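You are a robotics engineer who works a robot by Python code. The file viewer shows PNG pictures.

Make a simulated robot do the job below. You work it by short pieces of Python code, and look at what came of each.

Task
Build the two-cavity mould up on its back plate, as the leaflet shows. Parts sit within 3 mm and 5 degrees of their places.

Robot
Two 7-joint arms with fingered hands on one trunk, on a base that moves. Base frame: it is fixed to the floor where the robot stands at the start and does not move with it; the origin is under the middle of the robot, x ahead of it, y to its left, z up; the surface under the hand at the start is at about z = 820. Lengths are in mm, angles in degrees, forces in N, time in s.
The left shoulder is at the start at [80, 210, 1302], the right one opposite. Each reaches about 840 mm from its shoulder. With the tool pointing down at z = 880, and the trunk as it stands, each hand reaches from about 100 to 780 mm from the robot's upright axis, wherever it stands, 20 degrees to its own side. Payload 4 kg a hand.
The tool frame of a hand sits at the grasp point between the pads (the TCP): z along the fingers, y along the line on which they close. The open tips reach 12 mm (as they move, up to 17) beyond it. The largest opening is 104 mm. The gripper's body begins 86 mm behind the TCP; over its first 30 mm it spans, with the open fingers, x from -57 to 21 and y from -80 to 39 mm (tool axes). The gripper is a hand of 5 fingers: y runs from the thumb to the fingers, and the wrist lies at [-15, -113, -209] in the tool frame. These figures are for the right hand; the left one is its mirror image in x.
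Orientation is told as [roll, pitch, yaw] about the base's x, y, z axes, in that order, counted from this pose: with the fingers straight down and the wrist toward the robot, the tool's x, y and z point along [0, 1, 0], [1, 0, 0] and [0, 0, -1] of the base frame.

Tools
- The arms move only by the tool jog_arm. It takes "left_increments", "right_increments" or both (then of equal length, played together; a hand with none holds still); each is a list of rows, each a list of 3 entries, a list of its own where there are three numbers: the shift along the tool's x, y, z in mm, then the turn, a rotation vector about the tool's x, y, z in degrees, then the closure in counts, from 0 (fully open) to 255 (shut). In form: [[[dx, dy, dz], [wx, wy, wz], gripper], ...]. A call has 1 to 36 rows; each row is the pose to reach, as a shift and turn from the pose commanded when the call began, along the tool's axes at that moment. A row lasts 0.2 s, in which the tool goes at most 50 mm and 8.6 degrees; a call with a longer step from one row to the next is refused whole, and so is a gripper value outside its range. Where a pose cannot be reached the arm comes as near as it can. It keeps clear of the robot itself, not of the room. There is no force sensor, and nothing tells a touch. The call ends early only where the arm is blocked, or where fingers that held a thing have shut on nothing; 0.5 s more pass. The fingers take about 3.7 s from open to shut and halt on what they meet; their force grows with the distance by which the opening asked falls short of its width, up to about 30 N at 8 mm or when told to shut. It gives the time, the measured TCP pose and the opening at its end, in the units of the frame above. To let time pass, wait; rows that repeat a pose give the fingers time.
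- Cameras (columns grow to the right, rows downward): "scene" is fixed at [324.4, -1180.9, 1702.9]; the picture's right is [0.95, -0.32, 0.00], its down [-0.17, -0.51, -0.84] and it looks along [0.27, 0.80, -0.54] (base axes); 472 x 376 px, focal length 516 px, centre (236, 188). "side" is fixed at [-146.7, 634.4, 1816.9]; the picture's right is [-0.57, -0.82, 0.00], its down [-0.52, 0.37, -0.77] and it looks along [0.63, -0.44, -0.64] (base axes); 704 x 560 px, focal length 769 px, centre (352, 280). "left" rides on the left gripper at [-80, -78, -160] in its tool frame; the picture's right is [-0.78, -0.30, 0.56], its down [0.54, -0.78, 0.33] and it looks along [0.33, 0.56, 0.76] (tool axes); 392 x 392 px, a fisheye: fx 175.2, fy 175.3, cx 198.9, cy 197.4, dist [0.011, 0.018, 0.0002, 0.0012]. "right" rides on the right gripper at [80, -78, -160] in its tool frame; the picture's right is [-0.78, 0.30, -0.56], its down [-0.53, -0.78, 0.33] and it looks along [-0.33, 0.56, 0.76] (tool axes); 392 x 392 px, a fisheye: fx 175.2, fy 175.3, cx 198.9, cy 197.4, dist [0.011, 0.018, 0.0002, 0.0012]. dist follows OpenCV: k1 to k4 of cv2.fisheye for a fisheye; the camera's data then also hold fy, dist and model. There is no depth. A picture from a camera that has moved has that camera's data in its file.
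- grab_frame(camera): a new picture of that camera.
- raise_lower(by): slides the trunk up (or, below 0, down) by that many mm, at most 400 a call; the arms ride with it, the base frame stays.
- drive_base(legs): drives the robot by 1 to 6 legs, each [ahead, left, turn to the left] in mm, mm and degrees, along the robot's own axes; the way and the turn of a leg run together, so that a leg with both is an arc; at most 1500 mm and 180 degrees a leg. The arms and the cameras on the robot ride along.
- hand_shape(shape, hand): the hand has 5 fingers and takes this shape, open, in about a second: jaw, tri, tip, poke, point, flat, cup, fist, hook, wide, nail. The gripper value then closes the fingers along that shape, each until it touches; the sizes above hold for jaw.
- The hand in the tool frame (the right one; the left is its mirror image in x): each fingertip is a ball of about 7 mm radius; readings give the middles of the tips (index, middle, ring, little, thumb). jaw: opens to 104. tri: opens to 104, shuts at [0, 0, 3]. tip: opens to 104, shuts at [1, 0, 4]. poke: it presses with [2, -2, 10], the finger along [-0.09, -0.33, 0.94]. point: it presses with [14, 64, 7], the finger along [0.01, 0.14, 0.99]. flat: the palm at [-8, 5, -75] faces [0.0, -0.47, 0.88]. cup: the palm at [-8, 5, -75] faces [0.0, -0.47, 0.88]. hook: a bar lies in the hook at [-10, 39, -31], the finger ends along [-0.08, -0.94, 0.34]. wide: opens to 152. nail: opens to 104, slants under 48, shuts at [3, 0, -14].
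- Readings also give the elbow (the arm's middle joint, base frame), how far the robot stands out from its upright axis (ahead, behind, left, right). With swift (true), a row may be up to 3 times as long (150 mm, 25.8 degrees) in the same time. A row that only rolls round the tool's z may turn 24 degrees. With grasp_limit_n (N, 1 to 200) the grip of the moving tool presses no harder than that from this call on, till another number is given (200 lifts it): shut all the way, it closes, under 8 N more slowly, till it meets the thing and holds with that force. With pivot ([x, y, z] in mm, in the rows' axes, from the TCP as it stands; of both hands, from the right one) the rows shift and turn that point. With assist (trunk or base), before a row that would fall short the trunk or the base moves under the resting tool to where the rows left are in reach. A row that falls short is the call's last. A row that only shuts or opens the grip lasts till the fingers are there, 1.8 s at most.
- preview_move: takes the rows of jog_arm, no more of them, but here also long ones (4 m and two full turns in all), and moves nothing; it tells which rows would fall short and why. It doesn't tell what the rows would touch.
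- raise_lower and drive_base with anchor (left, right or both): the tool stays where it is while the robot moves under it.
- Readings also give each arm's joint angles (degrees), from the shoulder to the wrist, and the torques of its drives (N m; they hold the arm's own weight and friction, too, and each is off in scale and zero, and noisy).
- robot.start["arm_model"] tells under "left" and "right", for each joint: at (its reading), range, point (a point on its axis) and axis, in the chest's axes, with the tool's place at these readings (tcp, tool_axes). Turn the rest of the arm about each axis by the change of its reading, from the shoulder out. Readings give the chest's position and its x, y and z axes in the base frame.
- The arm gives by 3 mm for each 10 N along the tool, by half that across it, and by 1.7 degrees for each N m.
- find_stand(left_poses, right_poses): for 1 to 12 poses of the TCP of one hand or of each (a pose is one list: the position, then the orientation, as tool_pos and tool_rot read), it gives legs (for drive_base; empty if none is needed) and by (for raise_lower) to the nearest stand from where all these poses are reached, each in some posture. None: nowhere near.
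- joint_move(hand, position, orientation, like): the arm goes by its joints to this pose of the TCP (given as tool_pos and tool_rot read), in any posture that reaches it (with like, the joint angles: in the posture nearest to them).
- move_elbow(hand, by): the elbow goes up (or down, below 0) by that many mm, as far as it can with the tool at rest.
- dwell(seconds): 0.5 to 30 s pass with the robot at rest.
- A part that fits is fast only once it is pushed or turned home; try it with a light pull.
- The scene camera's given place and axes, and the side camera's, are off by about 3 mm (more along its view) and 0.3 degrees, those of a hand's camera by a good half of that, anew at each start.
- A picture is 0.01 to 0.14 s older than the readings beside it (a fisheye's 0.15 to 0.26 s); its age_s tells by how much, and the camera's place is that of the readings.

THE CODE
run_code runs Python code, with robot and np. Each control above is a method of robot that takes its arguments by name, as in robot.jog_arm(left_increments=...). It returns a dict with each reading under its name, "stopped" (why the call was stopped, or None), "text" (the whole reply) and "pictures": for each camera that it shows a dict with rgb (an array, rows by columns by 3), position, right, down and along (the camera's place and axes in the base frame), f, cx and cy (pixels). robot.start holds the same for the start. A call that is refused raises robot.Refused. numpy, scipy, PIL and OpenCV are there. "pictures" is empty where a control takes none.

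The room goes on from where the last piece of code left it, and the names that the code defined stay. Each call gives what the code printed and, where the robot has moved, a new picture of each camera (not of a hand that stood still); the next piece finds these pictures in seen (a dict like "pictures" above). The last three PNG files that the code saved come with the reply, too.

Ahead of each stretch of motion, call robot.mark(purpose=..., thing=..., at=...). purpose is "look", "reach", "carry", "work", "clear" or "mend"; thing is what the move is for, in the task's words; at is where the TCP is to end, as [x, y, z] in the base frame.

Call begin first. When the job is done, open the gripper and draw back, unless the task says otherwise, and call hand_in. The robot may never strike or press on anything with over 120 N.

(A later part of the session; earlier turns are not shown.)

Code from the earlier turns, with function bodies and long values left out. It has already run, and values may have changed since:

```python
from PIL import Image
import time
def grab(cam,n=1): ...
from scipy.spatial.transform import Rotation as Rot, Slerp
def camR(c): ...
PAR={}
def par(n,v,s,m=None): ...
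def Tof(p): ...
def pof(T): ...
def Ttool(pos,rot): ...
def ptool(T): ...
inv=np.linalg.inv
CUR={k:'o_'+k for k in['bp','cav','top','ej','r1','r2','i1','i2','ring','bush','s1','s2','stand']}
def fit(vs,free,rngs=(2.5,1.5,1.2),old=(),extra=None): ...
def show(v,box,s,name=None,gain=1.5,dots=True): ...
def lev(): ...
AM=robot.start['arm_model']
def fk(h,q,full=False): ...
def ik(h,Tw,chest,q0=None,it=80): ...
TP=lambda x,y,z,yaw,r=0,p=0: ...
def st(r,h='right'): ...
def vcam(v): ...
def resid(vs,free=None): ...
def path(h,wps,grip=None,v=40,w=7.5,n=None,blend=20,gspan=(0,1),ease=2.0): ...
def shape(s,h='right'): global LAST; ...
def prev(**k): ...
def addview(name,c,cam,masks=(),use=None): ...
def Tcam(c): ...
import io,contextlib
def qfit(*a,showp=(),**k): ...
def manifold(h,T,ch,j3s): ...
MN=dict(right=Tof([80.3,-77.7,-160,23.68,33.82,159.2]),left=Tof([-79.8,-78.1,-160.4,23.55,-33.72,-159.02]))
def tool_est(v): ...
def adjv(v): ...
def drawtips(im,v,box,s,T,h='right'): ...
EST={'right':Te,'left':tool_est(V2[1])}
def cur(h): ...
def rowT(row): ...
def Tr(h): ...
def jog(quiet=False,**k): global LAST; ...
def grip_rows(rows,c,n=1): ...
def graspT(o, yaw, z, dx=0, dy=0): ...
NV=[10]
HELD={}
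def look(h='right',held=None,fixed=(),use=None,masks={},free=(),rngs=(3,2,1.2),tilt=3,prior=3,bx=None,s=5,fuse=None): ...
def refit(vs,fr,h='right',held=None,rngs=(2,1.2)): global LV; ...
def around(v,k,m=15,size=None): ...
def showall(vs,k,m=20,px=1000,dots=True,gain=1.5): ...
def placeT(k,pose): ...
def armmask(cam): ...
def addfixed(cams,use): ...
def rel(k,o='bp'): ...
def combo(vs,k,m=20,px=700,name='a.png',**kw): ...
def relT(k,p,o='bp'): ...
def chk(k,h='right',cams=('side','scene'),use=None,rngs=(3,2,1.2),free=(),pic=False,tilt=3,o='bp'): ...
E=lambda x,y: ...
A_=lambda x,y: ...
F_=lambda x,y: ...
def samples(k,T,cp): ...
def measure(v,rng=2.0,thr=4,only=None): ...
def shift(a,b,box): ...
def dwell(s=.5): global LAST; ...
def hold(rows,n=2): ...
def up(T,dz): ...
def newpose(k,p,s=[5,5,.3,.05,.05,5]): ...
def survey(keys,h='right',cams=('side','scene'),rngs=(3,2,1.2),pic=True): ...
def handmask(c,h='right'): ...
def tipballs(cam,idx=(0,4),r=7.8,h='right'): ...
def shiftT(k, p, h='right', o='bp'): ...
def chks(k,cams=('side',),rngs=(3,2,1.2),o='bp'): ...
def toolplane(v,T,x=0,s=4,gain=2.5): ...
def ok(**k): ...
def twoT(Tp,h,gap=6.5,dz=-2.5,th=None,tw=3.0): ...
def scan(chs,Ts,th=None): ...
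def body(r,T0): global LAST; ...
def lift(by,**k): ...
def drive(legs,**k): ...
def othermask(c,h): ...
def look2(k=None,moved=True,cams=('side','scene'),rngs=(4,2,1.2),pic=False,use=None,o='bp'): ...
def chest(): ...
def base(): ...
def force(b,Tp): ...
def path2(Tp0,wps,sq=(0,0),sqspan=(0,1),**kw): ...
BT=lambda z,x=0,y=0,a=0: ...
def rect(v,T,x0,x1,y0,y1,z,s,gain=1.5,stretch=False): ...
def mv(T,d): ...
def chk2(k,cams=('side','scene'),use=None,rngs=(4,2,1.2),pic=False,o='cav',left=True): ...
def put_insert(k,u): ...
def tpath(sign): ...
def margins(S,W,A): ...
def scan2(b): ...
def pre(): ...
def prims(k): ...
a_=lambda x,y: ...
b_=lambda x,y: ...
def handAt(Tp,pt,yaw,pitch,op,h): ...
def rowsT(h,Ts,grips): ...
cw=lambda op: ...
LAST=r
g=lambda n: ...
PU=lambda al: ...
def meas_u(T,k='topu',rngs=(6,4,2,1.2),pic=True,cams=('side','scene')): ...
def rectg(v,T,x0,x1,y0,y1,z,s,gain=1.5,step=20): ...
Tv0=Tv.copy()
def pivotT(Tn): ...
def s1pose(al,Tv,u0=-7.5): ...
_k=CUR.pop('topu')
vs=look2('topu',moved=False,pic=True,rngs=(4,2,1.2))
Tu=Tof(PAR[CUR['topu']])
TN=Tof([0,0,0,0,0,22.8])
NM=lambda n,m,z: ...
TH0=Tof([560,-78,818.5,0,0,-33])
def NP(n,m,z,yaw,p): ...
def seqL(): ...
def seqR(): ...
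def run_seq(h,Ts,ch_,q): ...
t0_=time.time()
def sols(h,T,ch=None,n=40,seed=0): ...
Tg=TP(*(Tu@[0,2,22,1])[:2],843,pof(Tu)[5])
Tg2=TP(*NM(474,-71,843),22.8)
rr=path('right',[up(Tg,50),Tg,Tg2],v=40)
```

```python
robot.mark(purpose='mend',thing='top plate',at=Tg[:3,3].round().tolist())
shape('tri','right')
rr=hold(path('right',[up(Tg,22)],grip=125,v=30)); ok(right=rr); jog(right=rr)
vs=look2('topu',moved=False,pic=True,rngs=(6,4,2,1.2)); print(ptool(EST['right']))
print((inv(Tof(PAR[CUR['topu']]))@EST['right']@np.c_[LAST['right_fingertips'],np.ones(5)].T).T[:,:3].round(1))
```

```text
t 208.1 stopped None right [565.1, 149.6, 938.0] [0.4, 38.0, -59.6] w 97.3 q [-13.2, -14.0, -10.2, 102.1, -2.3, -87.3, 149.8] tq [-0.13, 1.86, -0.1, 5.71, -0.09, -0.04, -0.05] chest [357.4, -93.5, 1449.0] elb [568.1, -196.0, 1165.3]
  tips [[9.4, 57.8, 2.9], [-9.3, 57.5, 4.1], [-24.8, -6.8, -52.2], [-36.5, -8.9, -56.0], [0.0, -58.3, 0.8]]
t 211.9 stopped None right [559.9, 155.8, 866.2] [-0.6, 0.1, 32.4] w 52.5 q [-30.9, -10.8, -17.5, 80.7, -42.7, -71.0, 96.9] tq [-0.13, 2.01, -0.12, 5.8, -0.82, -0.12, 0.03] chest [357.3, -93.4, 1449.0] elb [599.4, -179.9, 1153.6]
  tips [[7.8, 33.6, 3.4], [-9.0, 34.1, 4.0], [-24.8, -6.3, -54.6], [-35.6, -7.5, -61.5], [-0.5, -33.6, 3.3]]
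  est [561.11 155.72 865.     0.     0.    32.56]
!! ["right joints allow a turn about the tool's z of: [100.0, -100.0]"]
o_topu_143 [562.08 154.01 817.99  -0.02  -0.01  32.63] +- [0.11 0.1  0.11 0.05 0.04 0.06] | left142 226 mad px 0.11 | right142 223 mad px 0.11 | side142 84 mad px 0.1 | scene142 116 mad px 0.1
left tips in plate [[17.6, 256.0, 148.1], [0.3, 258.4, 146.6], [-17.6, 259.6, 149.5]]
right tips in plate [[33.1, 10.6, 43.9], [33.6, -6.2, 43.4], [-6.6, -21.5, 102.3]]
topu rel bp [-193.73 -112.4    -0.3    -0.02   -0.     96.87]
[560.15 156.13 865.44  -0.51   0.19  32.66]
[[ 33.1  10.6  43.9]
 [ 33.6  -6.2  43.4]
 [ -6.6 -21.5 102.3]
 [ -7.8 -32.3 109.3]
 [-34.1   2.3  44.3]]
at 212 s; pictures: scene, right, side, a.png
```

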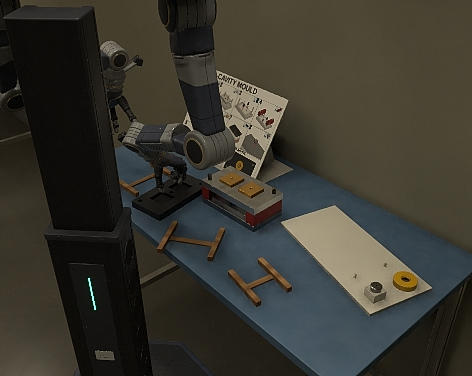

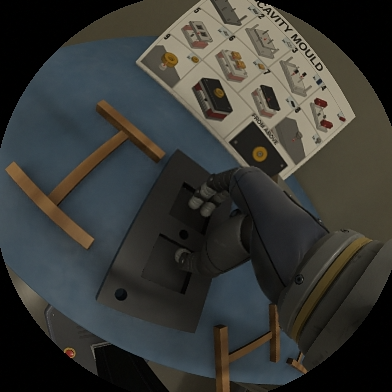

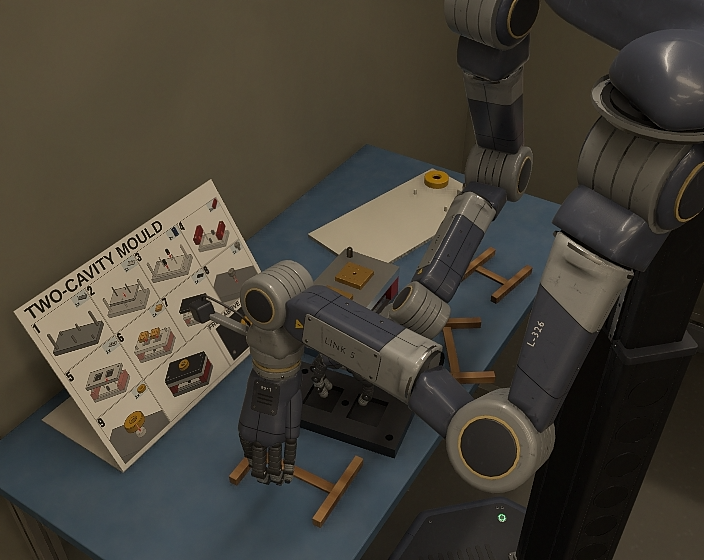

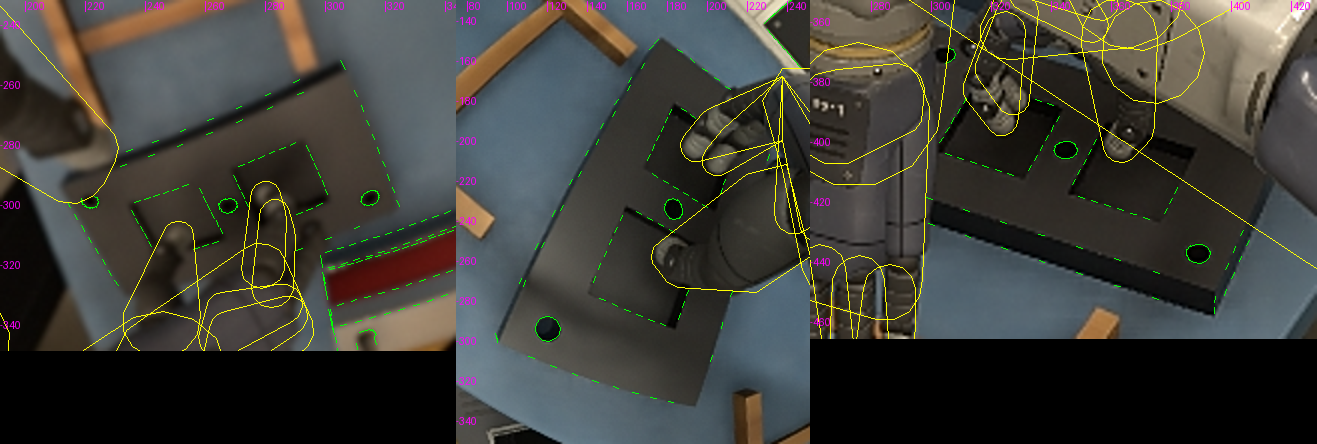

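```python
Tu=Tof(PAR[CUR['topu']]); Tg=TP(*(Tu@[0,0.5,22,1])[:2],841,pof(Tu)[5])
rr=grip_rows(hold(path('right',[Tg],grip=150,v=10),1),255,2); B0=base(); jog(right=rr,grasp_limit_n=15); force(B0,Tu)
HELD['topuright']=inv(EST['right'])@Tu
Tend=Tof([*NM(473,-73,818),0,0,22.8])
Tmid=Tof((pof(Tu)*.45+pof(Tend)*.55))
robot.mark(purpose='mend',thing='top plate',at=(Tend@inv(HELD['topuright']))[:3,3].round().tolist())
if 18<LAST['right_grip_width']<32:
    rr=hold(path('right',[Tmid@inv(HELD['topuright'])],v=10)); jog(right=rr); force(B0,Tu)
    Tn=meas_u(Tmid); print(pof(inv(TN)@Tn))
```

```text
t 215.1 stopped None right [562.6, 154.1, 842.3] [0.2, 0.0, 32.3] w 21.3 q [-30.7, -10.1, -17.4, 75.2, -43.9, -66.8, 100.8] tq [-0.25, 2.32, -0.01, 5.44, -0.75, -0.14, -0.06] chest [357.4, -93.5, 1449.0] elb [597.7, -173.3, 1158.3]
  tips [[9.4, 16.7, 4.2], [-9.3, 17.9, 3.4], [-23.6, -6.8, -60.5], [-35.7, -7.7, -67.7], [-0.5, -17.9, 2.9]]
  est [561.81 154.44 841.     0.    -0.    32.63]
!! ["right joints allow a turn about the tool's z of: [100.0, -90.0]"]
left force on hand, plate axes [-0.1 -0.   0.2]
right force on hand, plate axes [-0.4 -0.1  1. ]
t 217.2 stopped None right [510.5, 134.3, 842.7] [0.3, -0.3, 27.3] w 20.9 q [-35.1, -5.3, -28.3, 71.2, -39.6, -79.2, 115.3] tq [-1.07, 2.99, -1.0, 5.88, -0.05, 0.22, -0.07] chest [357.9, -93.3, 1449.0] elb [601.5, -148.6, 1150.3]
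  tips [[7.8, 18.1, 4.1], [-8.0, 19.3, 4.5], [-25.3, -5.2, -65.0], [-36.2, -5.3, -70.6], [-0.9, -16.5, 2.6]]
  est [508.09 133.55 841.     0.01   0.    27.22]
!! ["right joints allow a turn about the tool's z of: [80.0, -100.0]"]
left force on hand, plate axes [-0.2 -0.1  0.6]
right force on hand, plate axes [ 3.4 -0.6  0.4]
o_topu_144 [511.   134.82 818.11   0.03  -0.03  30.71] +- [0.12 0.13 0.12 0.15 0.08 0.06] | left144 216 mad px 0.1 | right144 394 mad px 0.19 | side144 89 mad px 0.1 | scene144 92 mad px 0.1
left tips in plate [[62.9, 246.8, 148.0], [45.5, 248.6, 146.5], [27.6, 249.2, 149.5]]
right tips in plate [[17.7, 8.0, 19.0], [18.0, -7.9, 18.5], [-7.6, -24.0, 87.9]]
topu rel bp [-198.66 -166.75   -0.18    0.03   -0.02   94.94]
[523.31 -73.73 818.11   0.03  -0.03   7.91]
at 217 s; pictures: scene, right, side, a.png
```

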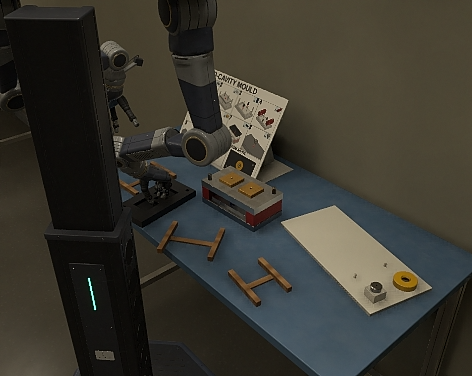

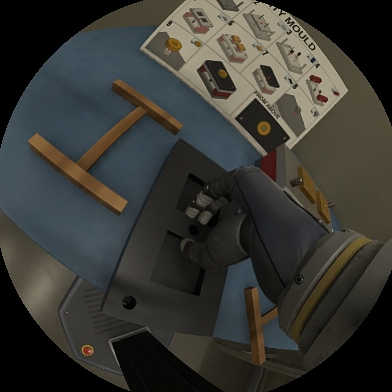

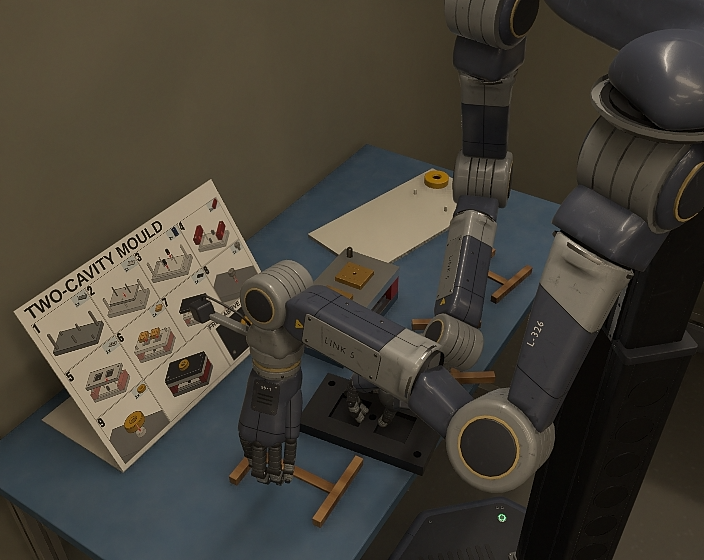

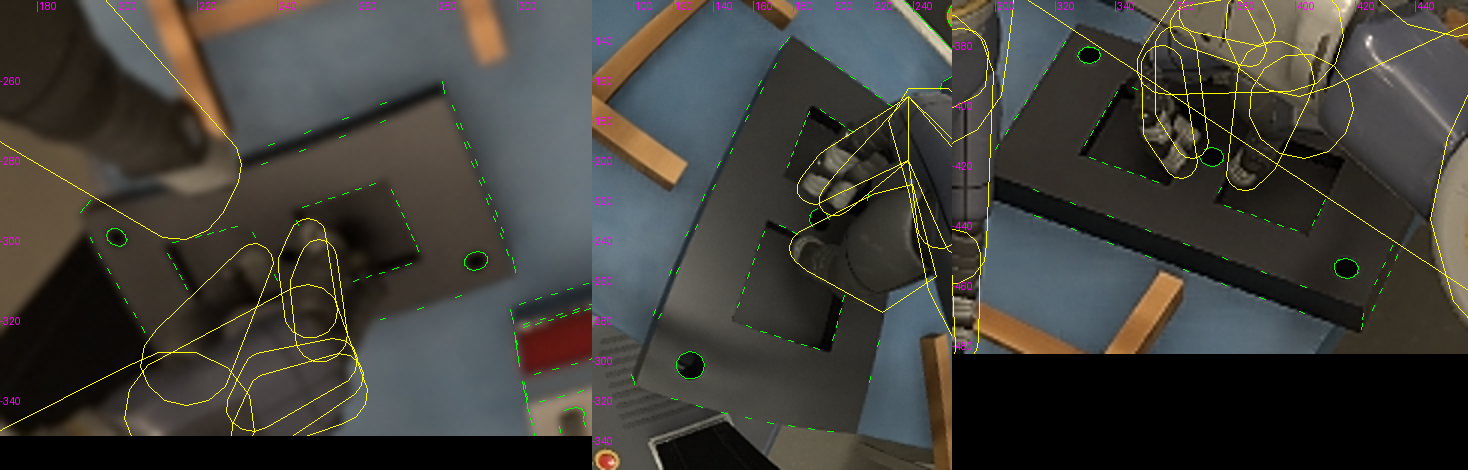

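```python
rr=hold(path('right',[Tend@inv(HELD['topuright'])],v=10),1); rr=grip_rows(rr,140,1); ok(right=rr); jog(right=rr,quiet=True)
TH1=TH0@Tof([7,-.5,0,0,0,.4]); THo=Tof([586,4,818.5,0,0,-67.7])@Tof([-2,-6.5,0,0,0,0])
Hg=lambda T,z:TP(*(T@[70,24,0,1])[:2],z,pof(T)[5])
robot.mark(purpose='mend',thing="cavity plate's wooden rest",at=Hg(TH1,832)[:3,3].round().tolist())
rr=hold(path('right',[up(EST['right'],45),Hg(TH1,885),Hg(TH1,858)],grip=150,v=30,blend=25)); ok(right=rr); jog(right=rr)
newpose('topu',pof(Tend)); vs=look2('topu',moved=False,pic=True,rngs=(6,4,2,1.2)); Tu=Tof(PAR[CUR['topu']]); print(pof(inv(TN)@Tu),ptool(EST['right']))
Image.fromarray(np.hstack([rectg(vs[i_],TH1,-100,100,-90,90,15.4,2.6) for i_ in (2,1)]+[rectg(vs[2],TN,340,540,-170,10,818.3,2.6)])).save('/tmp/b.png')
```

```text
!! ["right joints allow a turn about the tool's z of: [60.0, -120.0]"]
t 224.7 stopped None right [636.2, -101.8, 857.6] [0.2, -0.2, -32.6] w 43.6 q [-29.7, -37.3, -9.1, 91.5, -29.7, -85.3, 148.6] tq [-0.27, -3.27, 0.19, 4.14, -0.46, -0.75, -0.06] chest [358.4, -93.6, 1450.4] elb [607.9, -301.6, 1222.3]
  tips [[7.9, 29.0, 3.6], [-7.9, 28.2, 3.9], [-25.0, -7.1, -54.6], [-35.0, -9.3, -61.4], [-0.2, -29.6, 2.9]]
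  est [637.5  -99.73 858.     0.    -0.   -32.6 ]
!! ["right joints allow a turn about the tool's z of: [150.0, -190.0]"]
o_topu_147 [462.96 116.43 817.99  -0.     0.    20.92] +- [0.11 0.1  0.12 0.05 0.05 0.09] | left146 242 mad px 0.11 | right146 375 mad px 0.18 | side146 88 mad px 0.1 | scene146 105 mad px 0.1
left tips in plate [[71.6, 253.9, 148.1], [54.1, 252.7, 146.6], [36.4, 250.3, 149.6]]
right tips in plate [[107.3, -285.4, 35.4], [94.1, -294.2, 35.1], [59.4, -275.8, 93.6]]
topu rel bp [-202.98 -218.01   -0.3    -0.      0.01   85.15]
[471.9  -72.07 817.99  -0.     0.    -1.88] [ 636.43 -102.84  856.98   -0.06   -0.04  -32.65]
at 225 s; pictures: scene, right, side, a.png, b.png
```

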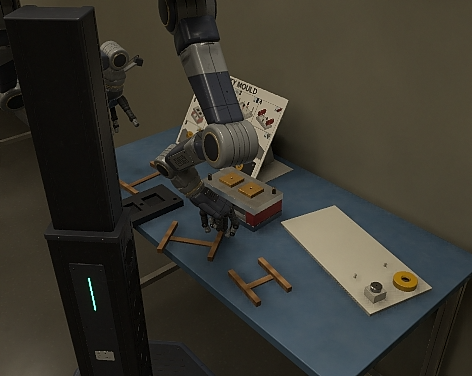

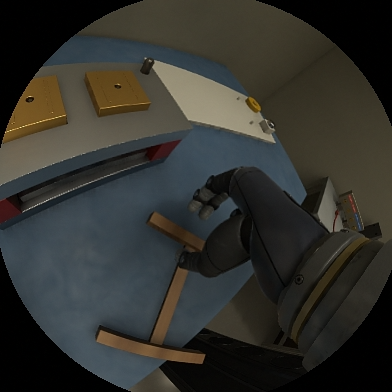

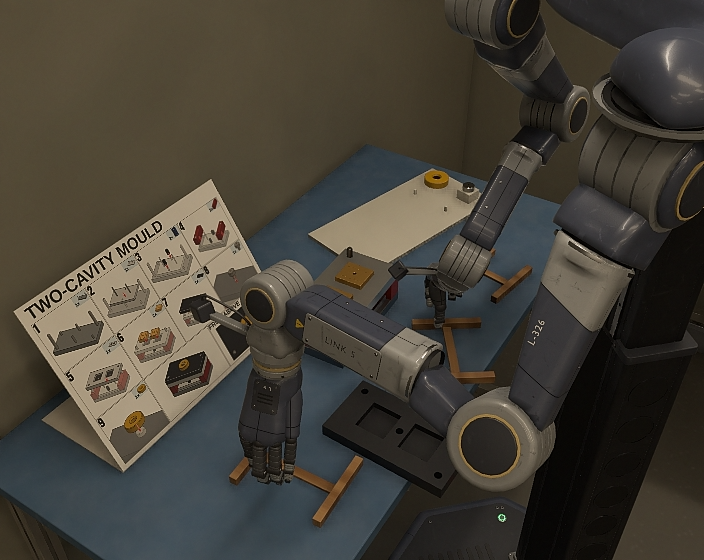

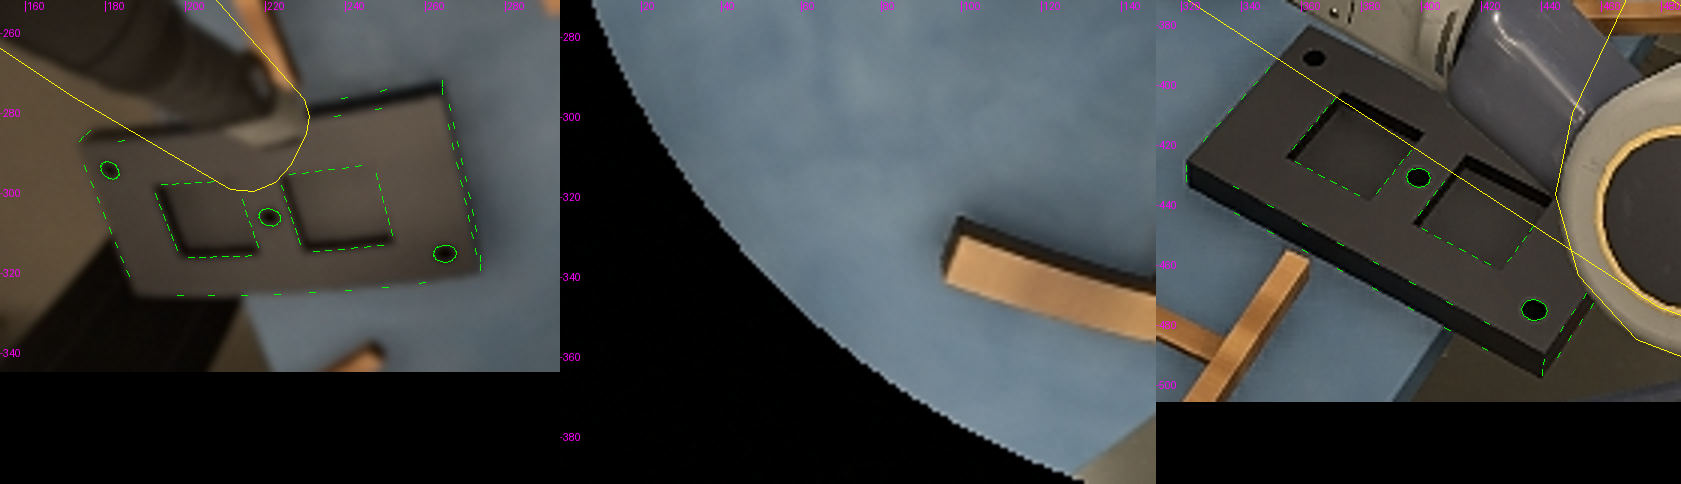

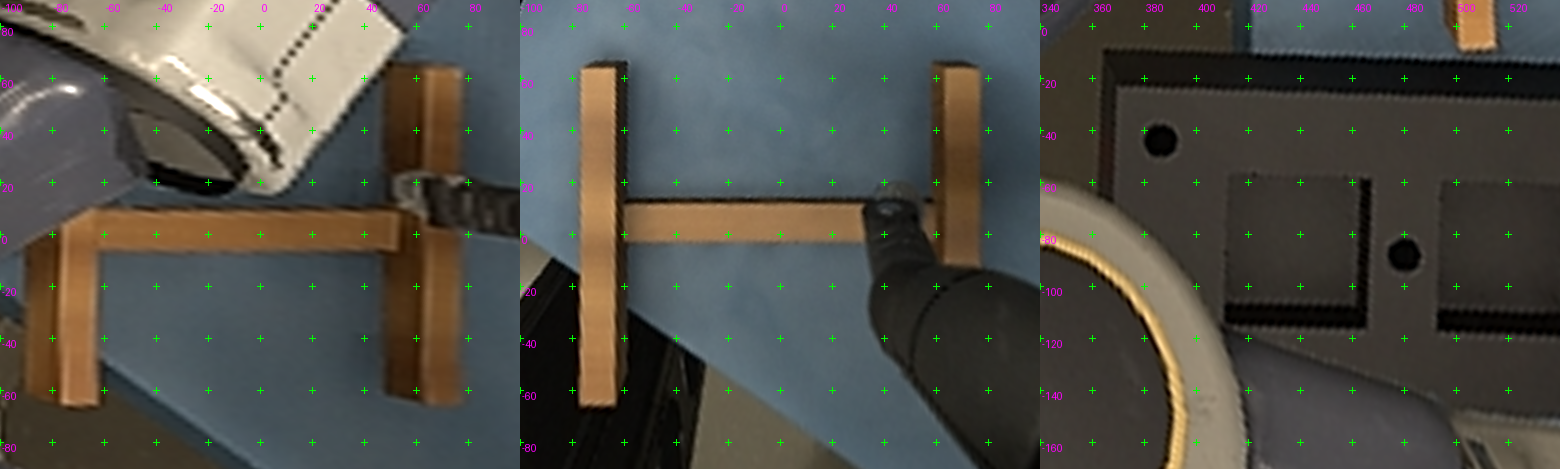

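```python
rr=grip_rows(hold(path('right',[Hg(TH1,831)],grip=175,v=10),1),255,1); jog(right=rr,grasp_limit_n=12)
THo2=THo@Tof([3,0,0,0,0,0])
robot.mark(purpose='mend',thing="cavity plate's wooden rest",at=Hg(THo2,831)[:3,3].round().tolist())
if 7<LAST['right_grip_width']<18:
    rr=grip_rows(hold(path('right',[Hg(THo2,831.5)],v=10,w=4),1),175,1); ok(right=rr); jog(right=rr,quiet=True)
    Tq=NP(520,-400,950,-90,40)
    robot.mark(purpose='clear',thing="cavity plate's wooden rest",at=Tq[:3,3].round().tolist())
    rr=hold(path('right',[up(EST['right'],50),Tq],grip=175,v=30)); ok(right=rr); jog(right=rr)
    vs=look2('topu',moved=False,pic=False,rngs=(6,4,2,1.2))
    Image.fromarray(np.hstack([rectg(vs[i_],THo,-100,100,-90,90,15.4,2.6) for i_ in (3,2,1)])).save('/tmp/b.png')
```

```text
t 227.6 stopped None right [636.8, -99.4, 832.0] [0.2, -0.2, -32.6] w 9.6 q [-29.0, -34.1, -9.0, 85.0, -29.7, -82.2, 149.6] tq [-0.22, -3.11, -0.14, 4.16, -0.51, -0.7, -0.01] chest [358.4, -93.4, 1450.4] elb [605.6, -291.1, 1211.7]
  tips [[9.1, 10.3, 4.6], [-9.1, 11.2, 4.0], [-24.3, -7.3, -59.2], [-36.3, -7.1, -65.1], [0.4, -13.4, 2.6]]
  est [637.5  -99.73 831.    -0.     0.   -32.6 ]
!! ["right joints allow a turn about the tool's z of: [150.0, -190.0]"]
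!! ["right joints allow a turn about the tool's z of: [100.0, -210.0]"]
t 234.2 stopped None right [633.0, -167.1, 952.5] [0.2, 40.0, -67.2] w 32.4 q [12.7, -66.4, 27.0, 114.1, 34.4, -54.3, 88.6] tq [-0.58, -6.98, 1.49, 4.56, -0.14, 0.0, 0.01] chest [357.4, -93.8, 1451.0] elb [411.2, -329.2, 1344.7]
  tips [[8.7, 24.8, 4.3], [-9.1, 23.4, 4.3], [-25.1, -6.1, -56.3], [-37.1, -7.9, -62.0], [0.1, -23.4, 3.5]]
  est [ 634.37 -167.24  950.      0.     40.    -67.2 ]
!! ["right joints allow a turn about the tool's z of: [110.0, 0.0]"]
o_topu_149 [463.03 116.42 817.89  -0.01  -0.01  20.97] +- [0.1  0.1  0.11 0.05 0.04 0.08] | left148 249 mad px 0.11 | right148 555 mad px 0.11 | side148 88 mad px 0.1 | scene148 106 mad px 0.1
left tips in plate [[71.7, 253.5, 148.0], [54.2, 252.3, 146.5], [36.4, 249.9, 149.5]]
right tips in plate [[68.5, -343.7, 114.6], [50.6, -343.2, 115.5], [35.3, -360.1, 180.9]]
topu rel bp [-202.94 -217.95   -0.39   -0.01   -0.     85.2 ]
at 234 s; pictures: scene, right, side, b.png
```

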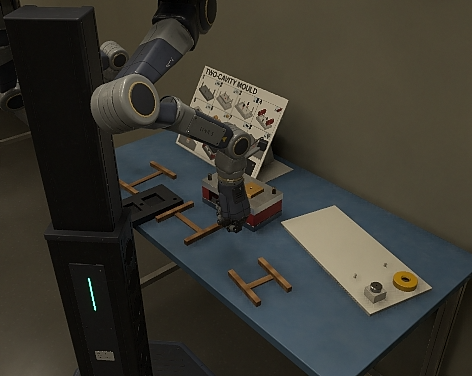

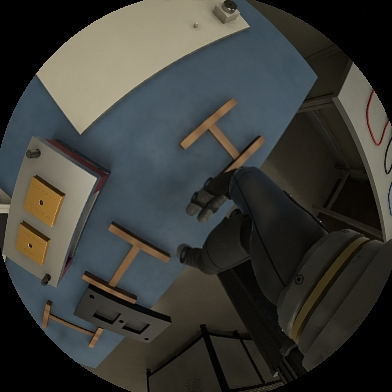

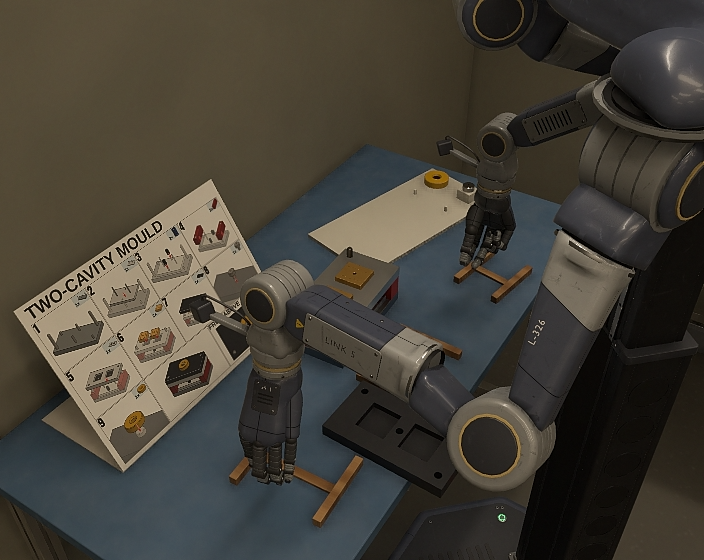

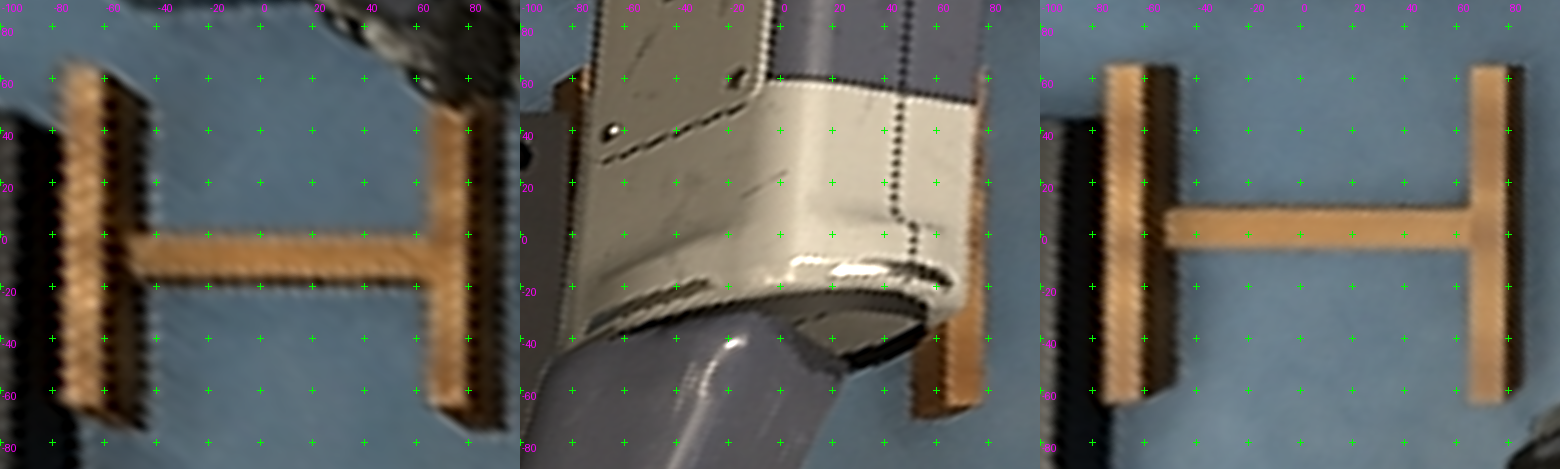

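```python
Image.fromarray(np.hstack([rectg(vs[1],TN,-800,800,-1600,600,z_,.36,gain=3,step=200) for z_ in (0,820)]+[rectg(vs[0],TN,-600,600,-1600,600,0,.36,gain=3,step=200)])).save('/tmp/b.png')
```

```text
at 234 s; pictures: b.png
```

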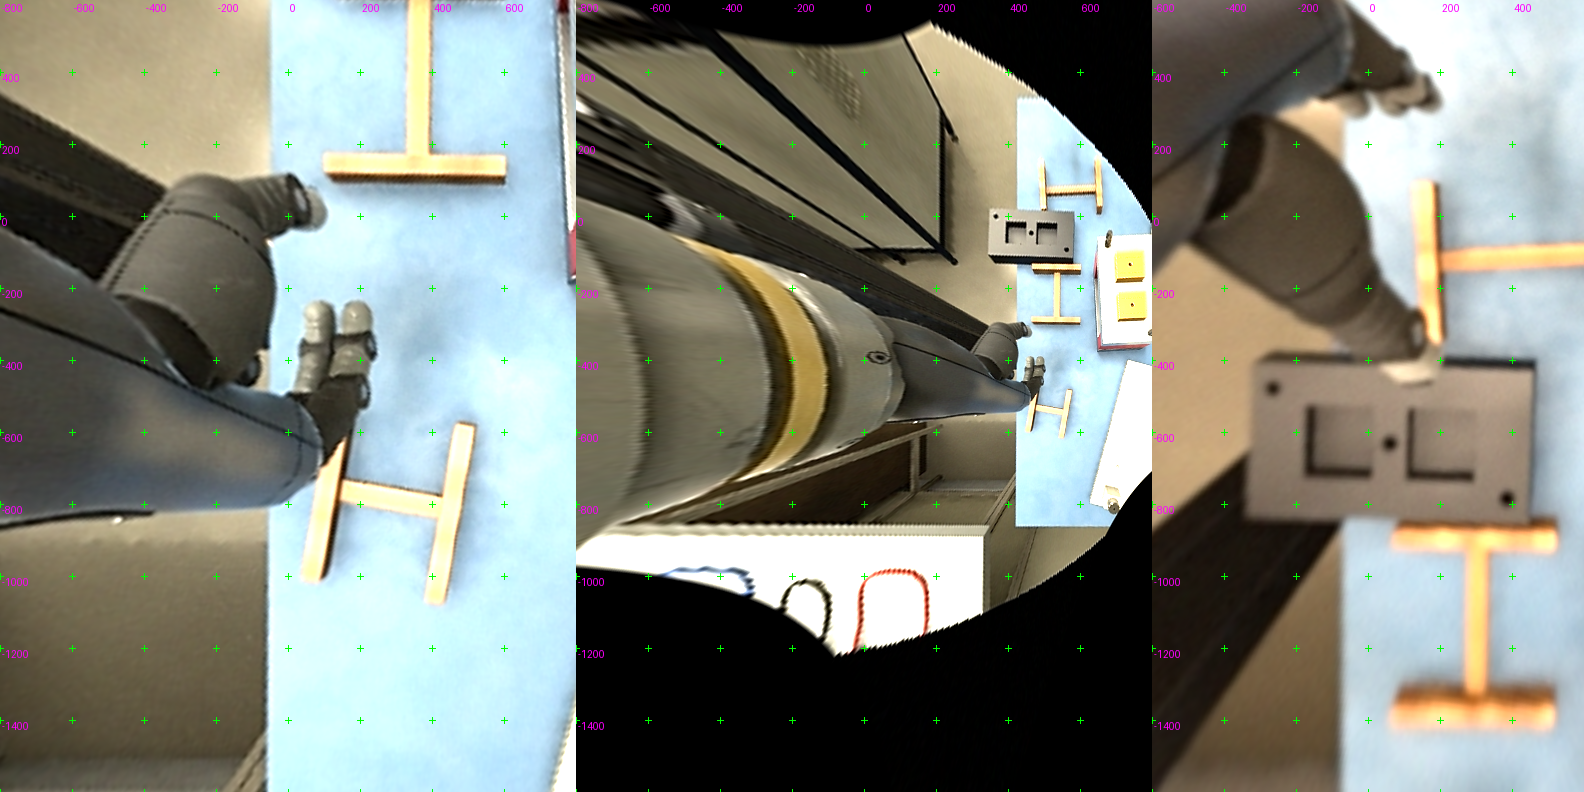

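```python
bx_,by_,bh_=LAST['robot x, y, heading']; tg_=NM(10,-350,0)[:2]-[bx_,by_]; c_,s_=np.cos(np.radians(bh_)),np.sin(np.radians(bh_))
dl_=np.array([c_*tg_[0]+s_*tg_[1],-s_*tg_[0]+c_*tg_[1]]); a_=np.radians(21.5-bh_)
leg_=np.linalg.solve(np.array([[np.sin(a_),np.cos(a_)-1],[1-np.cos(a_),np.sin(a_)]])/a_,dl_); print(dl_,leg_,np.degrees(a_))
# check with the earlier drive: [58,58,47.7] from heading 19.3 gave about (0,77)
a2=np.radians(47.7); print(Rot.from_euler('z',19.3,degrees=True).as_matrix()[:2,:2]@(np.array([[np.sin(a2),np.cos(a2)-1],[1-np.cos(a2),np.sin(a2)]])/a2)@[58,58])
robot.mark(purpose='mend',thing='top plate',at=NM(400,-70,829).round().tolist())
drive([[round(leg_[0]),round(leg_[1]),round(np.degrees(a_),1)]]); print(LAST['text'])
```

```text
[-286.97  109.69] [-315.19   -9.25] -45.20000000000001
[ 2.57 79.63]
left [527.92 -90.56 992.85   0.25  25.92  79.37] [24.6, 34.8, -73.2, 82.2, 22.4, -96.0, 105.5]
right [ 283.05 -564.56  952.06   -0.29   39.71 -113.73] [12.7, -66.4, 26.9, 114.1, 34.3, -54.3, 88.6]
None [143.2, -313.3, 20.2] [144.6, -312.4, 1450.4] []
time: 236.9
left_tool_pos: [527.7, -92.7, 994.2]
left_tool_rot: [0.1, 26.0, 79.4]
left_grip_width: 102.8
left_shape: jaw
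left_fingertips: [[-6.2, 55.9, 3.9], [11.0, 59.6, 3.8], [28.8, 60.3, 0.2], [42.7, 57.0, -18.8], [0.0, -60.6, 2.7]]
left_joint angles: [24.6, 34.8, -73.2, 82.2, 22.4, -96.0, 105.5]
left_joint torques: [-0.21, 9.65, 2.54, 4.88, -0.23, -0.14, -0.02]
left_elbow: [249.8, 42.3, 1203.3]
right_tool_pos: [282.2, -561.7, 952.8]
right_tool_rot: [0.0, 39.7, -113.7]
right_grip_width: 32.4
right_shape: tri
right_fingertips: [[8.7, 24.8, 4.3], [-9.1, 23.4, 4.3], [-25.1, -6.1, -56.3], [-37.1, -7.9, -62.0], [0.1, -23.4, 3.5]]
right_joint angles: [12.7, -66.4, 26.9, 114.1, 34.3, -54.3, 88.6]
right_joint torques: [-0.28, -6.93, 1.7, 4.38, -0.17, -0.07, 0.0]
right_elbow: [9.2, -511.9, 1349.2]
trunk travel left (down, up): [-826.0, 14.0]
robot x, y, heading: [143.2, -313.3, 20.2]
stands out: [496.0, 270.0, 371.0, 358.0]
chest position: [144.6, -312.4, 1450.4]
chest axes: [[0.9381, 0.3464, -0.0025], [-0.3464, 0.9381, -0.0001], [0.0023, 0.0009, 1.0]]
at 237 s; pictures: scene, right, left, side
```

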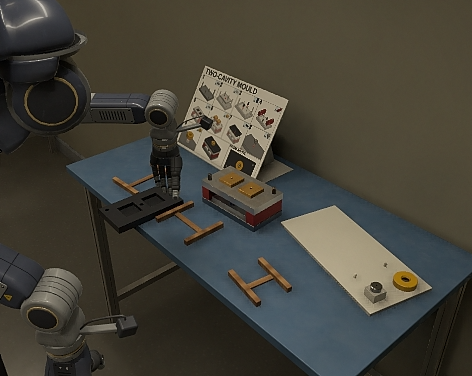

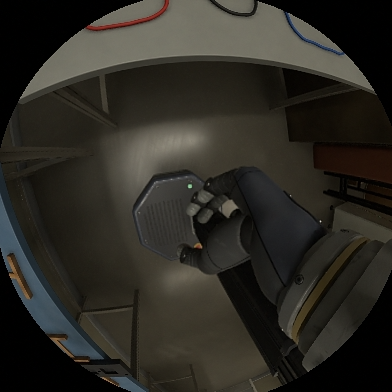

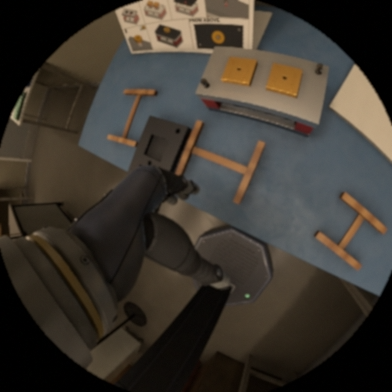

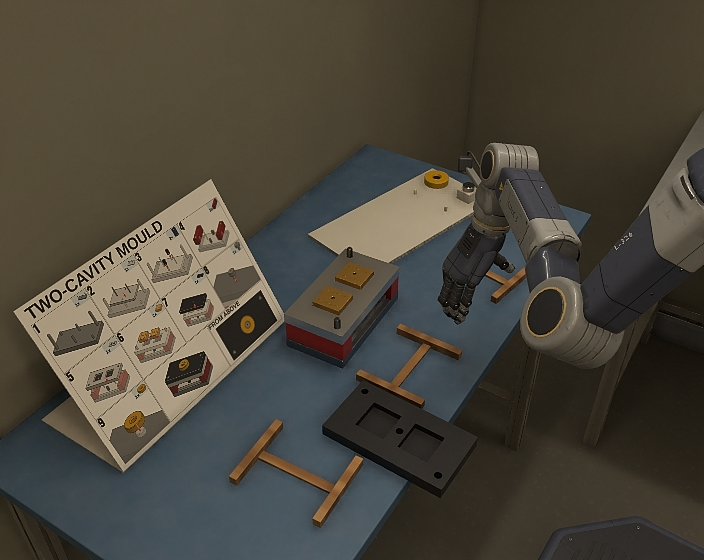

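```python
def look1(h,k=None,T=None,cams=('side','scene'),rngs=(6,4,2,1.2),pic=True):
    NV[0]+=1; n=NV[0]; fr=[]
    if k:
        nm='o_%s_%d'%(k,n); par(nm,PAR[CUR[k]] if T is None else pof(T),[5,5,5,4,4,4]); CUR[k]=nm; fr.append(nm)
    c=grab(h,3); v=addview('%s%d'%(h,n),c,h,handmask(c,h)); Tc_=EST[h]@MN[h]; R=camR(c)
    PAR['v_'+v['name']]=np.r_[R@(Tc_[:3,3]-c['position']),np.degrees(Rot.from_matrix(Tc_[:3,:3].T@R.T).as_rotvec())]*.5; fr.append('v_'+v['name'])
    vs=[v]+[addview('%s%d'%(f,n),grab(f,3),f,armmask(f),[k]) for f in cams]
    f=io.StringIO()
    with contextlib.redirect_stdout(f): fit(vs,fr,rngs=rngs)
    print(' | '.join(l for l in f.getvalue().split('\n') if l and not l.startswith('v_')))
    print('was',ptool(EST[h]),'now',ptool(tool_est(v)),'read',ptool(Tr(h))); EST[h]=tool_est(v); Tp=Tof(PAR[CUR[k]]); HELD[k+h]=inv(EST[h])@Tp
    print('tips in plate',(inv(Tp)@EST[h]@np.c_[LAST[h+'_fingertips'],np.ones(5)].T).T[:,:3].round(1).tolist())
    if pic: combo(vs,k,14,560)
    return vs
vs=look1('left','topu',pic=False); Tu=Tof(PAR[CUR['topu']])
G0=Tu@Ttool([-83,9,12],[0,-72,0]); Gpre=Tu@Ttool([-150,9,12],[0,-72,0]); GRP=inv(Tu)@G0
def raised(b,drag): return Tu@Tof([110-drag,0,0,0,b,0])@Tof([-110,0,0,0,0,0])
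def laid(b,u=100,z=0): return THo@Tof([u,0,z,0,b,0])@Tof([-110,0,22,180,0,0])
A1=[NP(330,-190,1010,25,-15),up(Gpre,150)]
A2=[G0]+[raised(b_,b_*.5)@GRP for b_ in (15,30,45,60,75,90)]+[up(raised(90,45)@GRP,32),NP(535,-170,1040,45,25),laid(68,95,28)@GRP,laid(68,95)@GRP,laid(50,95)@GRP]
for T_ in A2: print(ptool(inv(TN)@T_).round(1))
W_=A1+[up(T_,150) for T_ in A2]
def prevq(h,W_):
    rr=path(h,W_,n=36,blend=0,ease=.01); print(robot.preview_move(**{h+'_increments':rr})['text'])
prevq('left',W_)
```

```text
o_topu_150 [462.89 116.39 818.16  -0.1    0.02  20.92] +- [0.1  0.1  0.12 0.14 0.09 0.07] | left150 479 mad px 0.17 | side150 138 mad px 0.1 | scene150 117 mad px 0.1
was [527.92 -90.56 992.85   0.25  25.92  79.37] now [526.67 -93.51 995.08   0.14  25.8   79.29] read [527.7 -92.7 994.2   0.1  26.   79.4]
tips in plate [[15.3, -180.9, 148.8], [2.5, -169.0, 147.3], [-11.5, -157.8, 150.3], [-20.5, -146.0, 168.9], [-44.7, -266.6, 200.4]]
[389.2 -60.3 830.2  -0.3 -72.   -1.6]
[391.4 -60.3 879.7  -0.2 -57.   -1.7]
[406.1 -60.7 925.1  -0.1 -42.   -1.8]
[431.7 -61.5 963.1  -0.1 -27.   -1.8]
[466.1 -62.6 991.3  -0.1 -12.   -1.9]
[ 506.3  -63.9 1007.7   -0.1    3.    -1.9]
[ 549.2  -65.3 1011.1   -0.1   18.    -1.9]
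[ 549.2  -65.3 1043.1   -0.1   18.    -1.9]
[ 535. -170. 1040.    0.   25.   45.]
[ 526.  -253.2 1029.2    0.    40.    89.5]
[ 526.  -253.2 1001.2    0.    40.    89.5]
[ 526.5 -199.9  972.8    0.    58.    89.5]
left hand would fall short: row 22, 23, 24, 25, 26, 27, 28, 29, 30, 31, 32, 33, 34, 35, 36 (row 22: joint 1, 2 at its end (1 is at the shoulder); short by 16.0 mm and 5.0 degrees; another posture of the arm reaches the last pose; with assist the robot looks for a place from which the rows are in reach)
left fingertips at the last pose, as now bent (base frame): [[559.0, 45.0, 1073.0], [542.0, 40.0, 1070.0], [525.0, 37.0, 1071.0], [506.0, 45.0, 1084.0], [576.0, -12.0, 1172.0]]
at 237 s; pictures: scene, side
```

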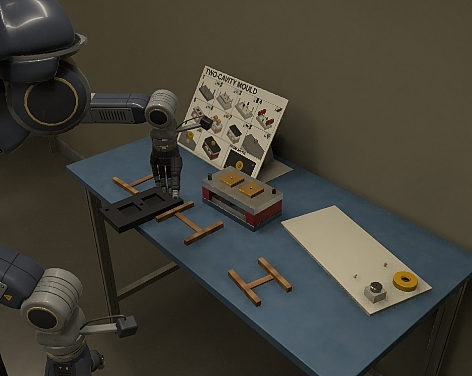

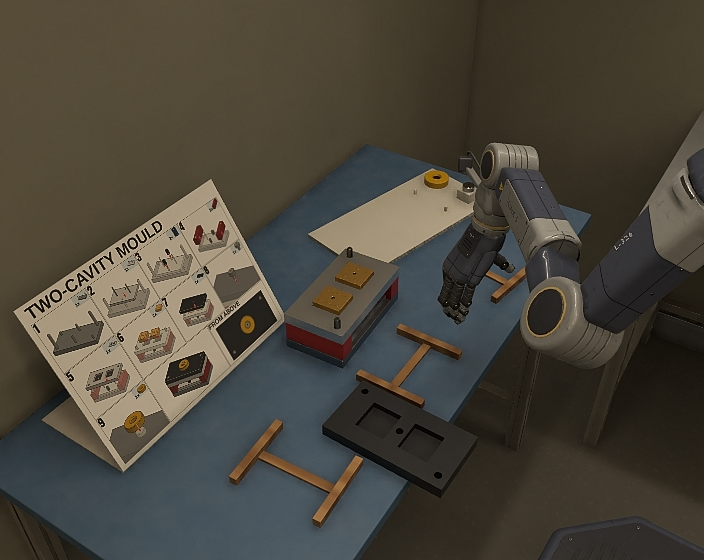

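```python
G0=Tu@Ttool([-83,-5,12],[0,-72,0]); Gpre=Tu@Ttool([-150,-5,12],[0,-72,0]); GRP=inv(Tu)@G0
def prevq(h,W_,n=36):
    rr=path(h,W_,n=n,blend=0,ease=.01); return robot.preview_move(**{h+'_increments':rr})['text'].split('\n')[0][:330]
RB=lambda b_:raised(b_,b_*.5)@GRP
tail=[up(RB(90),32),NP(535,-170,1040,45,25),laid(68,95,28)@GRP,laid(68,95)@GRP,laid(50,95)@GRP]
for mid in (NP(330,-190,1010,25,-15),NP(340,-60,1010,20,-15),NP(300,-250,980,0,-40)):
  for dz_ in (110,150):
    for dz2 in (0,60,dz_):
        W_=[mid,up(Gpre,dz_),up(G0,dz_),up(RB(15),dz_),up(RB(15),dz2)]+[up(T_,dz2) for T_ in [RB(b_) for b_ in (30,45,60,75,90)]+tail]
        print(ptool(inv(TN)@mid)[:2].round(),dz_,dz2,prevq('left',W_))
```

```text
[ 330. -190.] 110 0 left hand would fall short: row 23, 24, 25, 26, 27, 28, 29, 30, 31, 32, 33, 34, 35, 36 (row 23: joint 1 at its end (1 is at the shoulder); short by 18.0 mm and 6.0 degrees; another posture of the arm reaches the last pose; with assist the robot looks for a place from which the rows are in reach)
[ 330. -190.] 110 60 left hand would fall short: row 23, 24, 25, 26, 27, 28, 29, 30, 31, 32, 33, 34, 35, 36 (row 23: joint 1 at its end (1 is at the shoulder); short by 31.0 mm and 11.0 degrees; another posture of the arm reaches the last pose; with assist the robot looks for a place from which the rows are in reach)
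[ 330. -190.] 110 110 left hand would fall short: row 22, 23, 24, 25, 26, 27, 28, 29, 30, 31, 32, 33, 34, 35, 36 (row 22: joint 1, 2 at its end (1 is at the shoulder); short by 19.0 mm and 7.0 degrees; another posture of the arm reaches the last pose; with assist the robot looks for a place from which the rows are in reach)
[ 330. -190.] 150 0 left hand would fall short: row 23, 24, 25, 26, 27, 28, 29, 30, 31, 32, 33, 34, 35, 36 (row 23: joint 1 at its end (1 is at the shoulder); short by 10.0 mm and 4.0 degrees; another posture of the arm reaches the last pose; with assist the robot looks for a place from which the rows are in reach)
[ 330. -190.] 150 60 left hand would fall short: row 23, 24, 25, 26, 27, 28, 29, 30, 31, 32, 33, 34, 35, 36 (row 23: joint 1 at its end (1 is at the shoulder); short by 23.0 mm and 8.0 degrees; another posture of the arm reaches the last pose; with assist the robot looks for a place from which the rows are in reach)
[ 330. -190.] 150 150 left hand would fall short: row 22, 23, 24, 25, 26, 27, 28, 29, 30, 31, 32, 33, 34, 35, 36 (row 22: joint 1, 2 at its end (1 is at the shoulder); short by 20.0 mm and 7.0 degrees; another posture of the arm reaches the last pose; with assist the robot looks for a place from which the rows are in reach)
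[340. -60.] 110 0 left hand would fall short: row 23, 24, 25, 26, 27, 28, 29, 30, 31, 32, 33, 34, 35, 36 (row 23: joint 1 at its end (1 is at the shoulder); short by 17.0 mm and 5.0 degrees; another posture of the arm reaches the last pose; with assist the robot looks for a place from which the rows are in reach)
[340. -60.] 110 60 left hand would fall short: row 23, 24, 25, 26, 27, 28, 29, 30, 31, 32, 33, 34, 35, 36 (row 23: joint 1 at its end (1 is at the shoulder); short by 31.0 mm and 10.0 degrees; another posture of the arm reaches the last pose; with assist the robot looks for a place from which the rows are in reach)
[340. -60.] 110 110 left hand would fall short: row 22, 23, 24, 25, 26, 27, 28, 29, 30, 31, 32, 33, 34, 35, 36 (row 22: joint 1 at its end (1 is at the shoulder); short by 16.0 mm and 5.0 degrees; another posture of the arm reaches the last pose; with assist the robot looks for a place from which the rows are in reach)
[340. -60.] 150 0 left hand would fall short: row 23, 24, 25, 26, 27, 28, 29, 30, 31, 32, 33, 34, 35, 36 (row 23: joint 1 at its end (1 is at the shoulder); short by 9.0 mm and 3.0 degrees; another posture of the arm reaches the last pose; with assist the robot looks for a place from which the rows are in reach)
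[340. -60.] 150 60 left hand would fall short: row 23, 24, 25, 26, 27, 28, 29, 30, 31, 32, 33, 34, 35, 36 (row 23: joint 1 at its end (1 is at the shoulder); short by 23.0 mm and 7.0 degrees; another posture of the arm reaches the last pose; with assist the robot looks for a place from which the rows are in reach)
[340. -60.] 150 150 left hand would fall short: row 22, 23, 24, 25, 26, 27, 28, 29, 30, 31, 32, 33, 34, 35, 36 (row 22: joint 1, 2 at its end (1 is at the shoulder); short by 18.0 mm and 7.0 degrees; another posture of the arm reaches the last pose; with assist the robot looks for a place from which the rows are in reach)
[ 300. -250.] 110 0 left hand would fall short: row 23, 24, 25, 26, 27, 28, 29, 30, 31, 32, 33, 34, 35, 36 (row 23: joint 1 at its end (1 is at the shoulder); short by 11.0 mm and 4.0 degrees; another posture of the arm reaches the last pose; with assist the robot looks for a place from which the rows are in reach)
[ 300. -250.] 110 60 left hand would fall short: row 23, 24, 25, 26, 27, 28, 29, 30, 31, 32, 33, 34, 35, 36 (row 23: joint 1 at its end (1 is at the shoulder); short by 25.0 mm and 8.0 degrees; another posture of the arm reaches the last pose; with assist the robot looks for a place from which the rows are in reach)
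[ 300. -250.] 110 110 left hand would fall short: row 22, 23, 24, 25, 26, 27, 28, 29, 30, 31, 32, 33, 34, 35, 36 (row 22: joint 1, 2 at its end (1 is at the shoulder); short by 12.0 mm and 4.0 degrees; another posture of the arm reaches the last pose; with assist the robot looks for a place from which the rows are in reach)
[ 300. -250.] 150 0 left hand would fall short: row 23, 24, 25, 26, 27, 28, 29, 30, 31, 32, 33, 34, 35, 36 (row 23: joint 1 at its end (1 is at the shoulder); short by 4.0 mm and 1.0 degrees; another posture of the arm reaches the last pose; with assist the robot looks for a place from which the rows are in reach)
[ 300. -250.] 150 60 left hand would fall short: row 23, 24, 25, 26, 27, 28, 29, 30, 31, 32, 33, 34, 35, 36 (row 23: joint 1 at its end (1 is at the shoulder); short by 18.0 mm and 6.0 degrees; another posture of the arm reaches the last pose; with assist the robot looks for a place from which the rows are in reach)
[ 300. -250.] 150 150 left hand would fall short: row 22, 23, 24, 25, 26, 27, 28, 29, 30, 31, 32, 33, 34, 35, 36 (row 22: joint 1, 2 at its end (1 is at the shoulder); short by 14.0 mm and 5.0 degrees; another posture of the arm reaches the last pose; with assist the robot looks for a place from which the rows are in reach)
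at 237 s; pictures: scene, side
```

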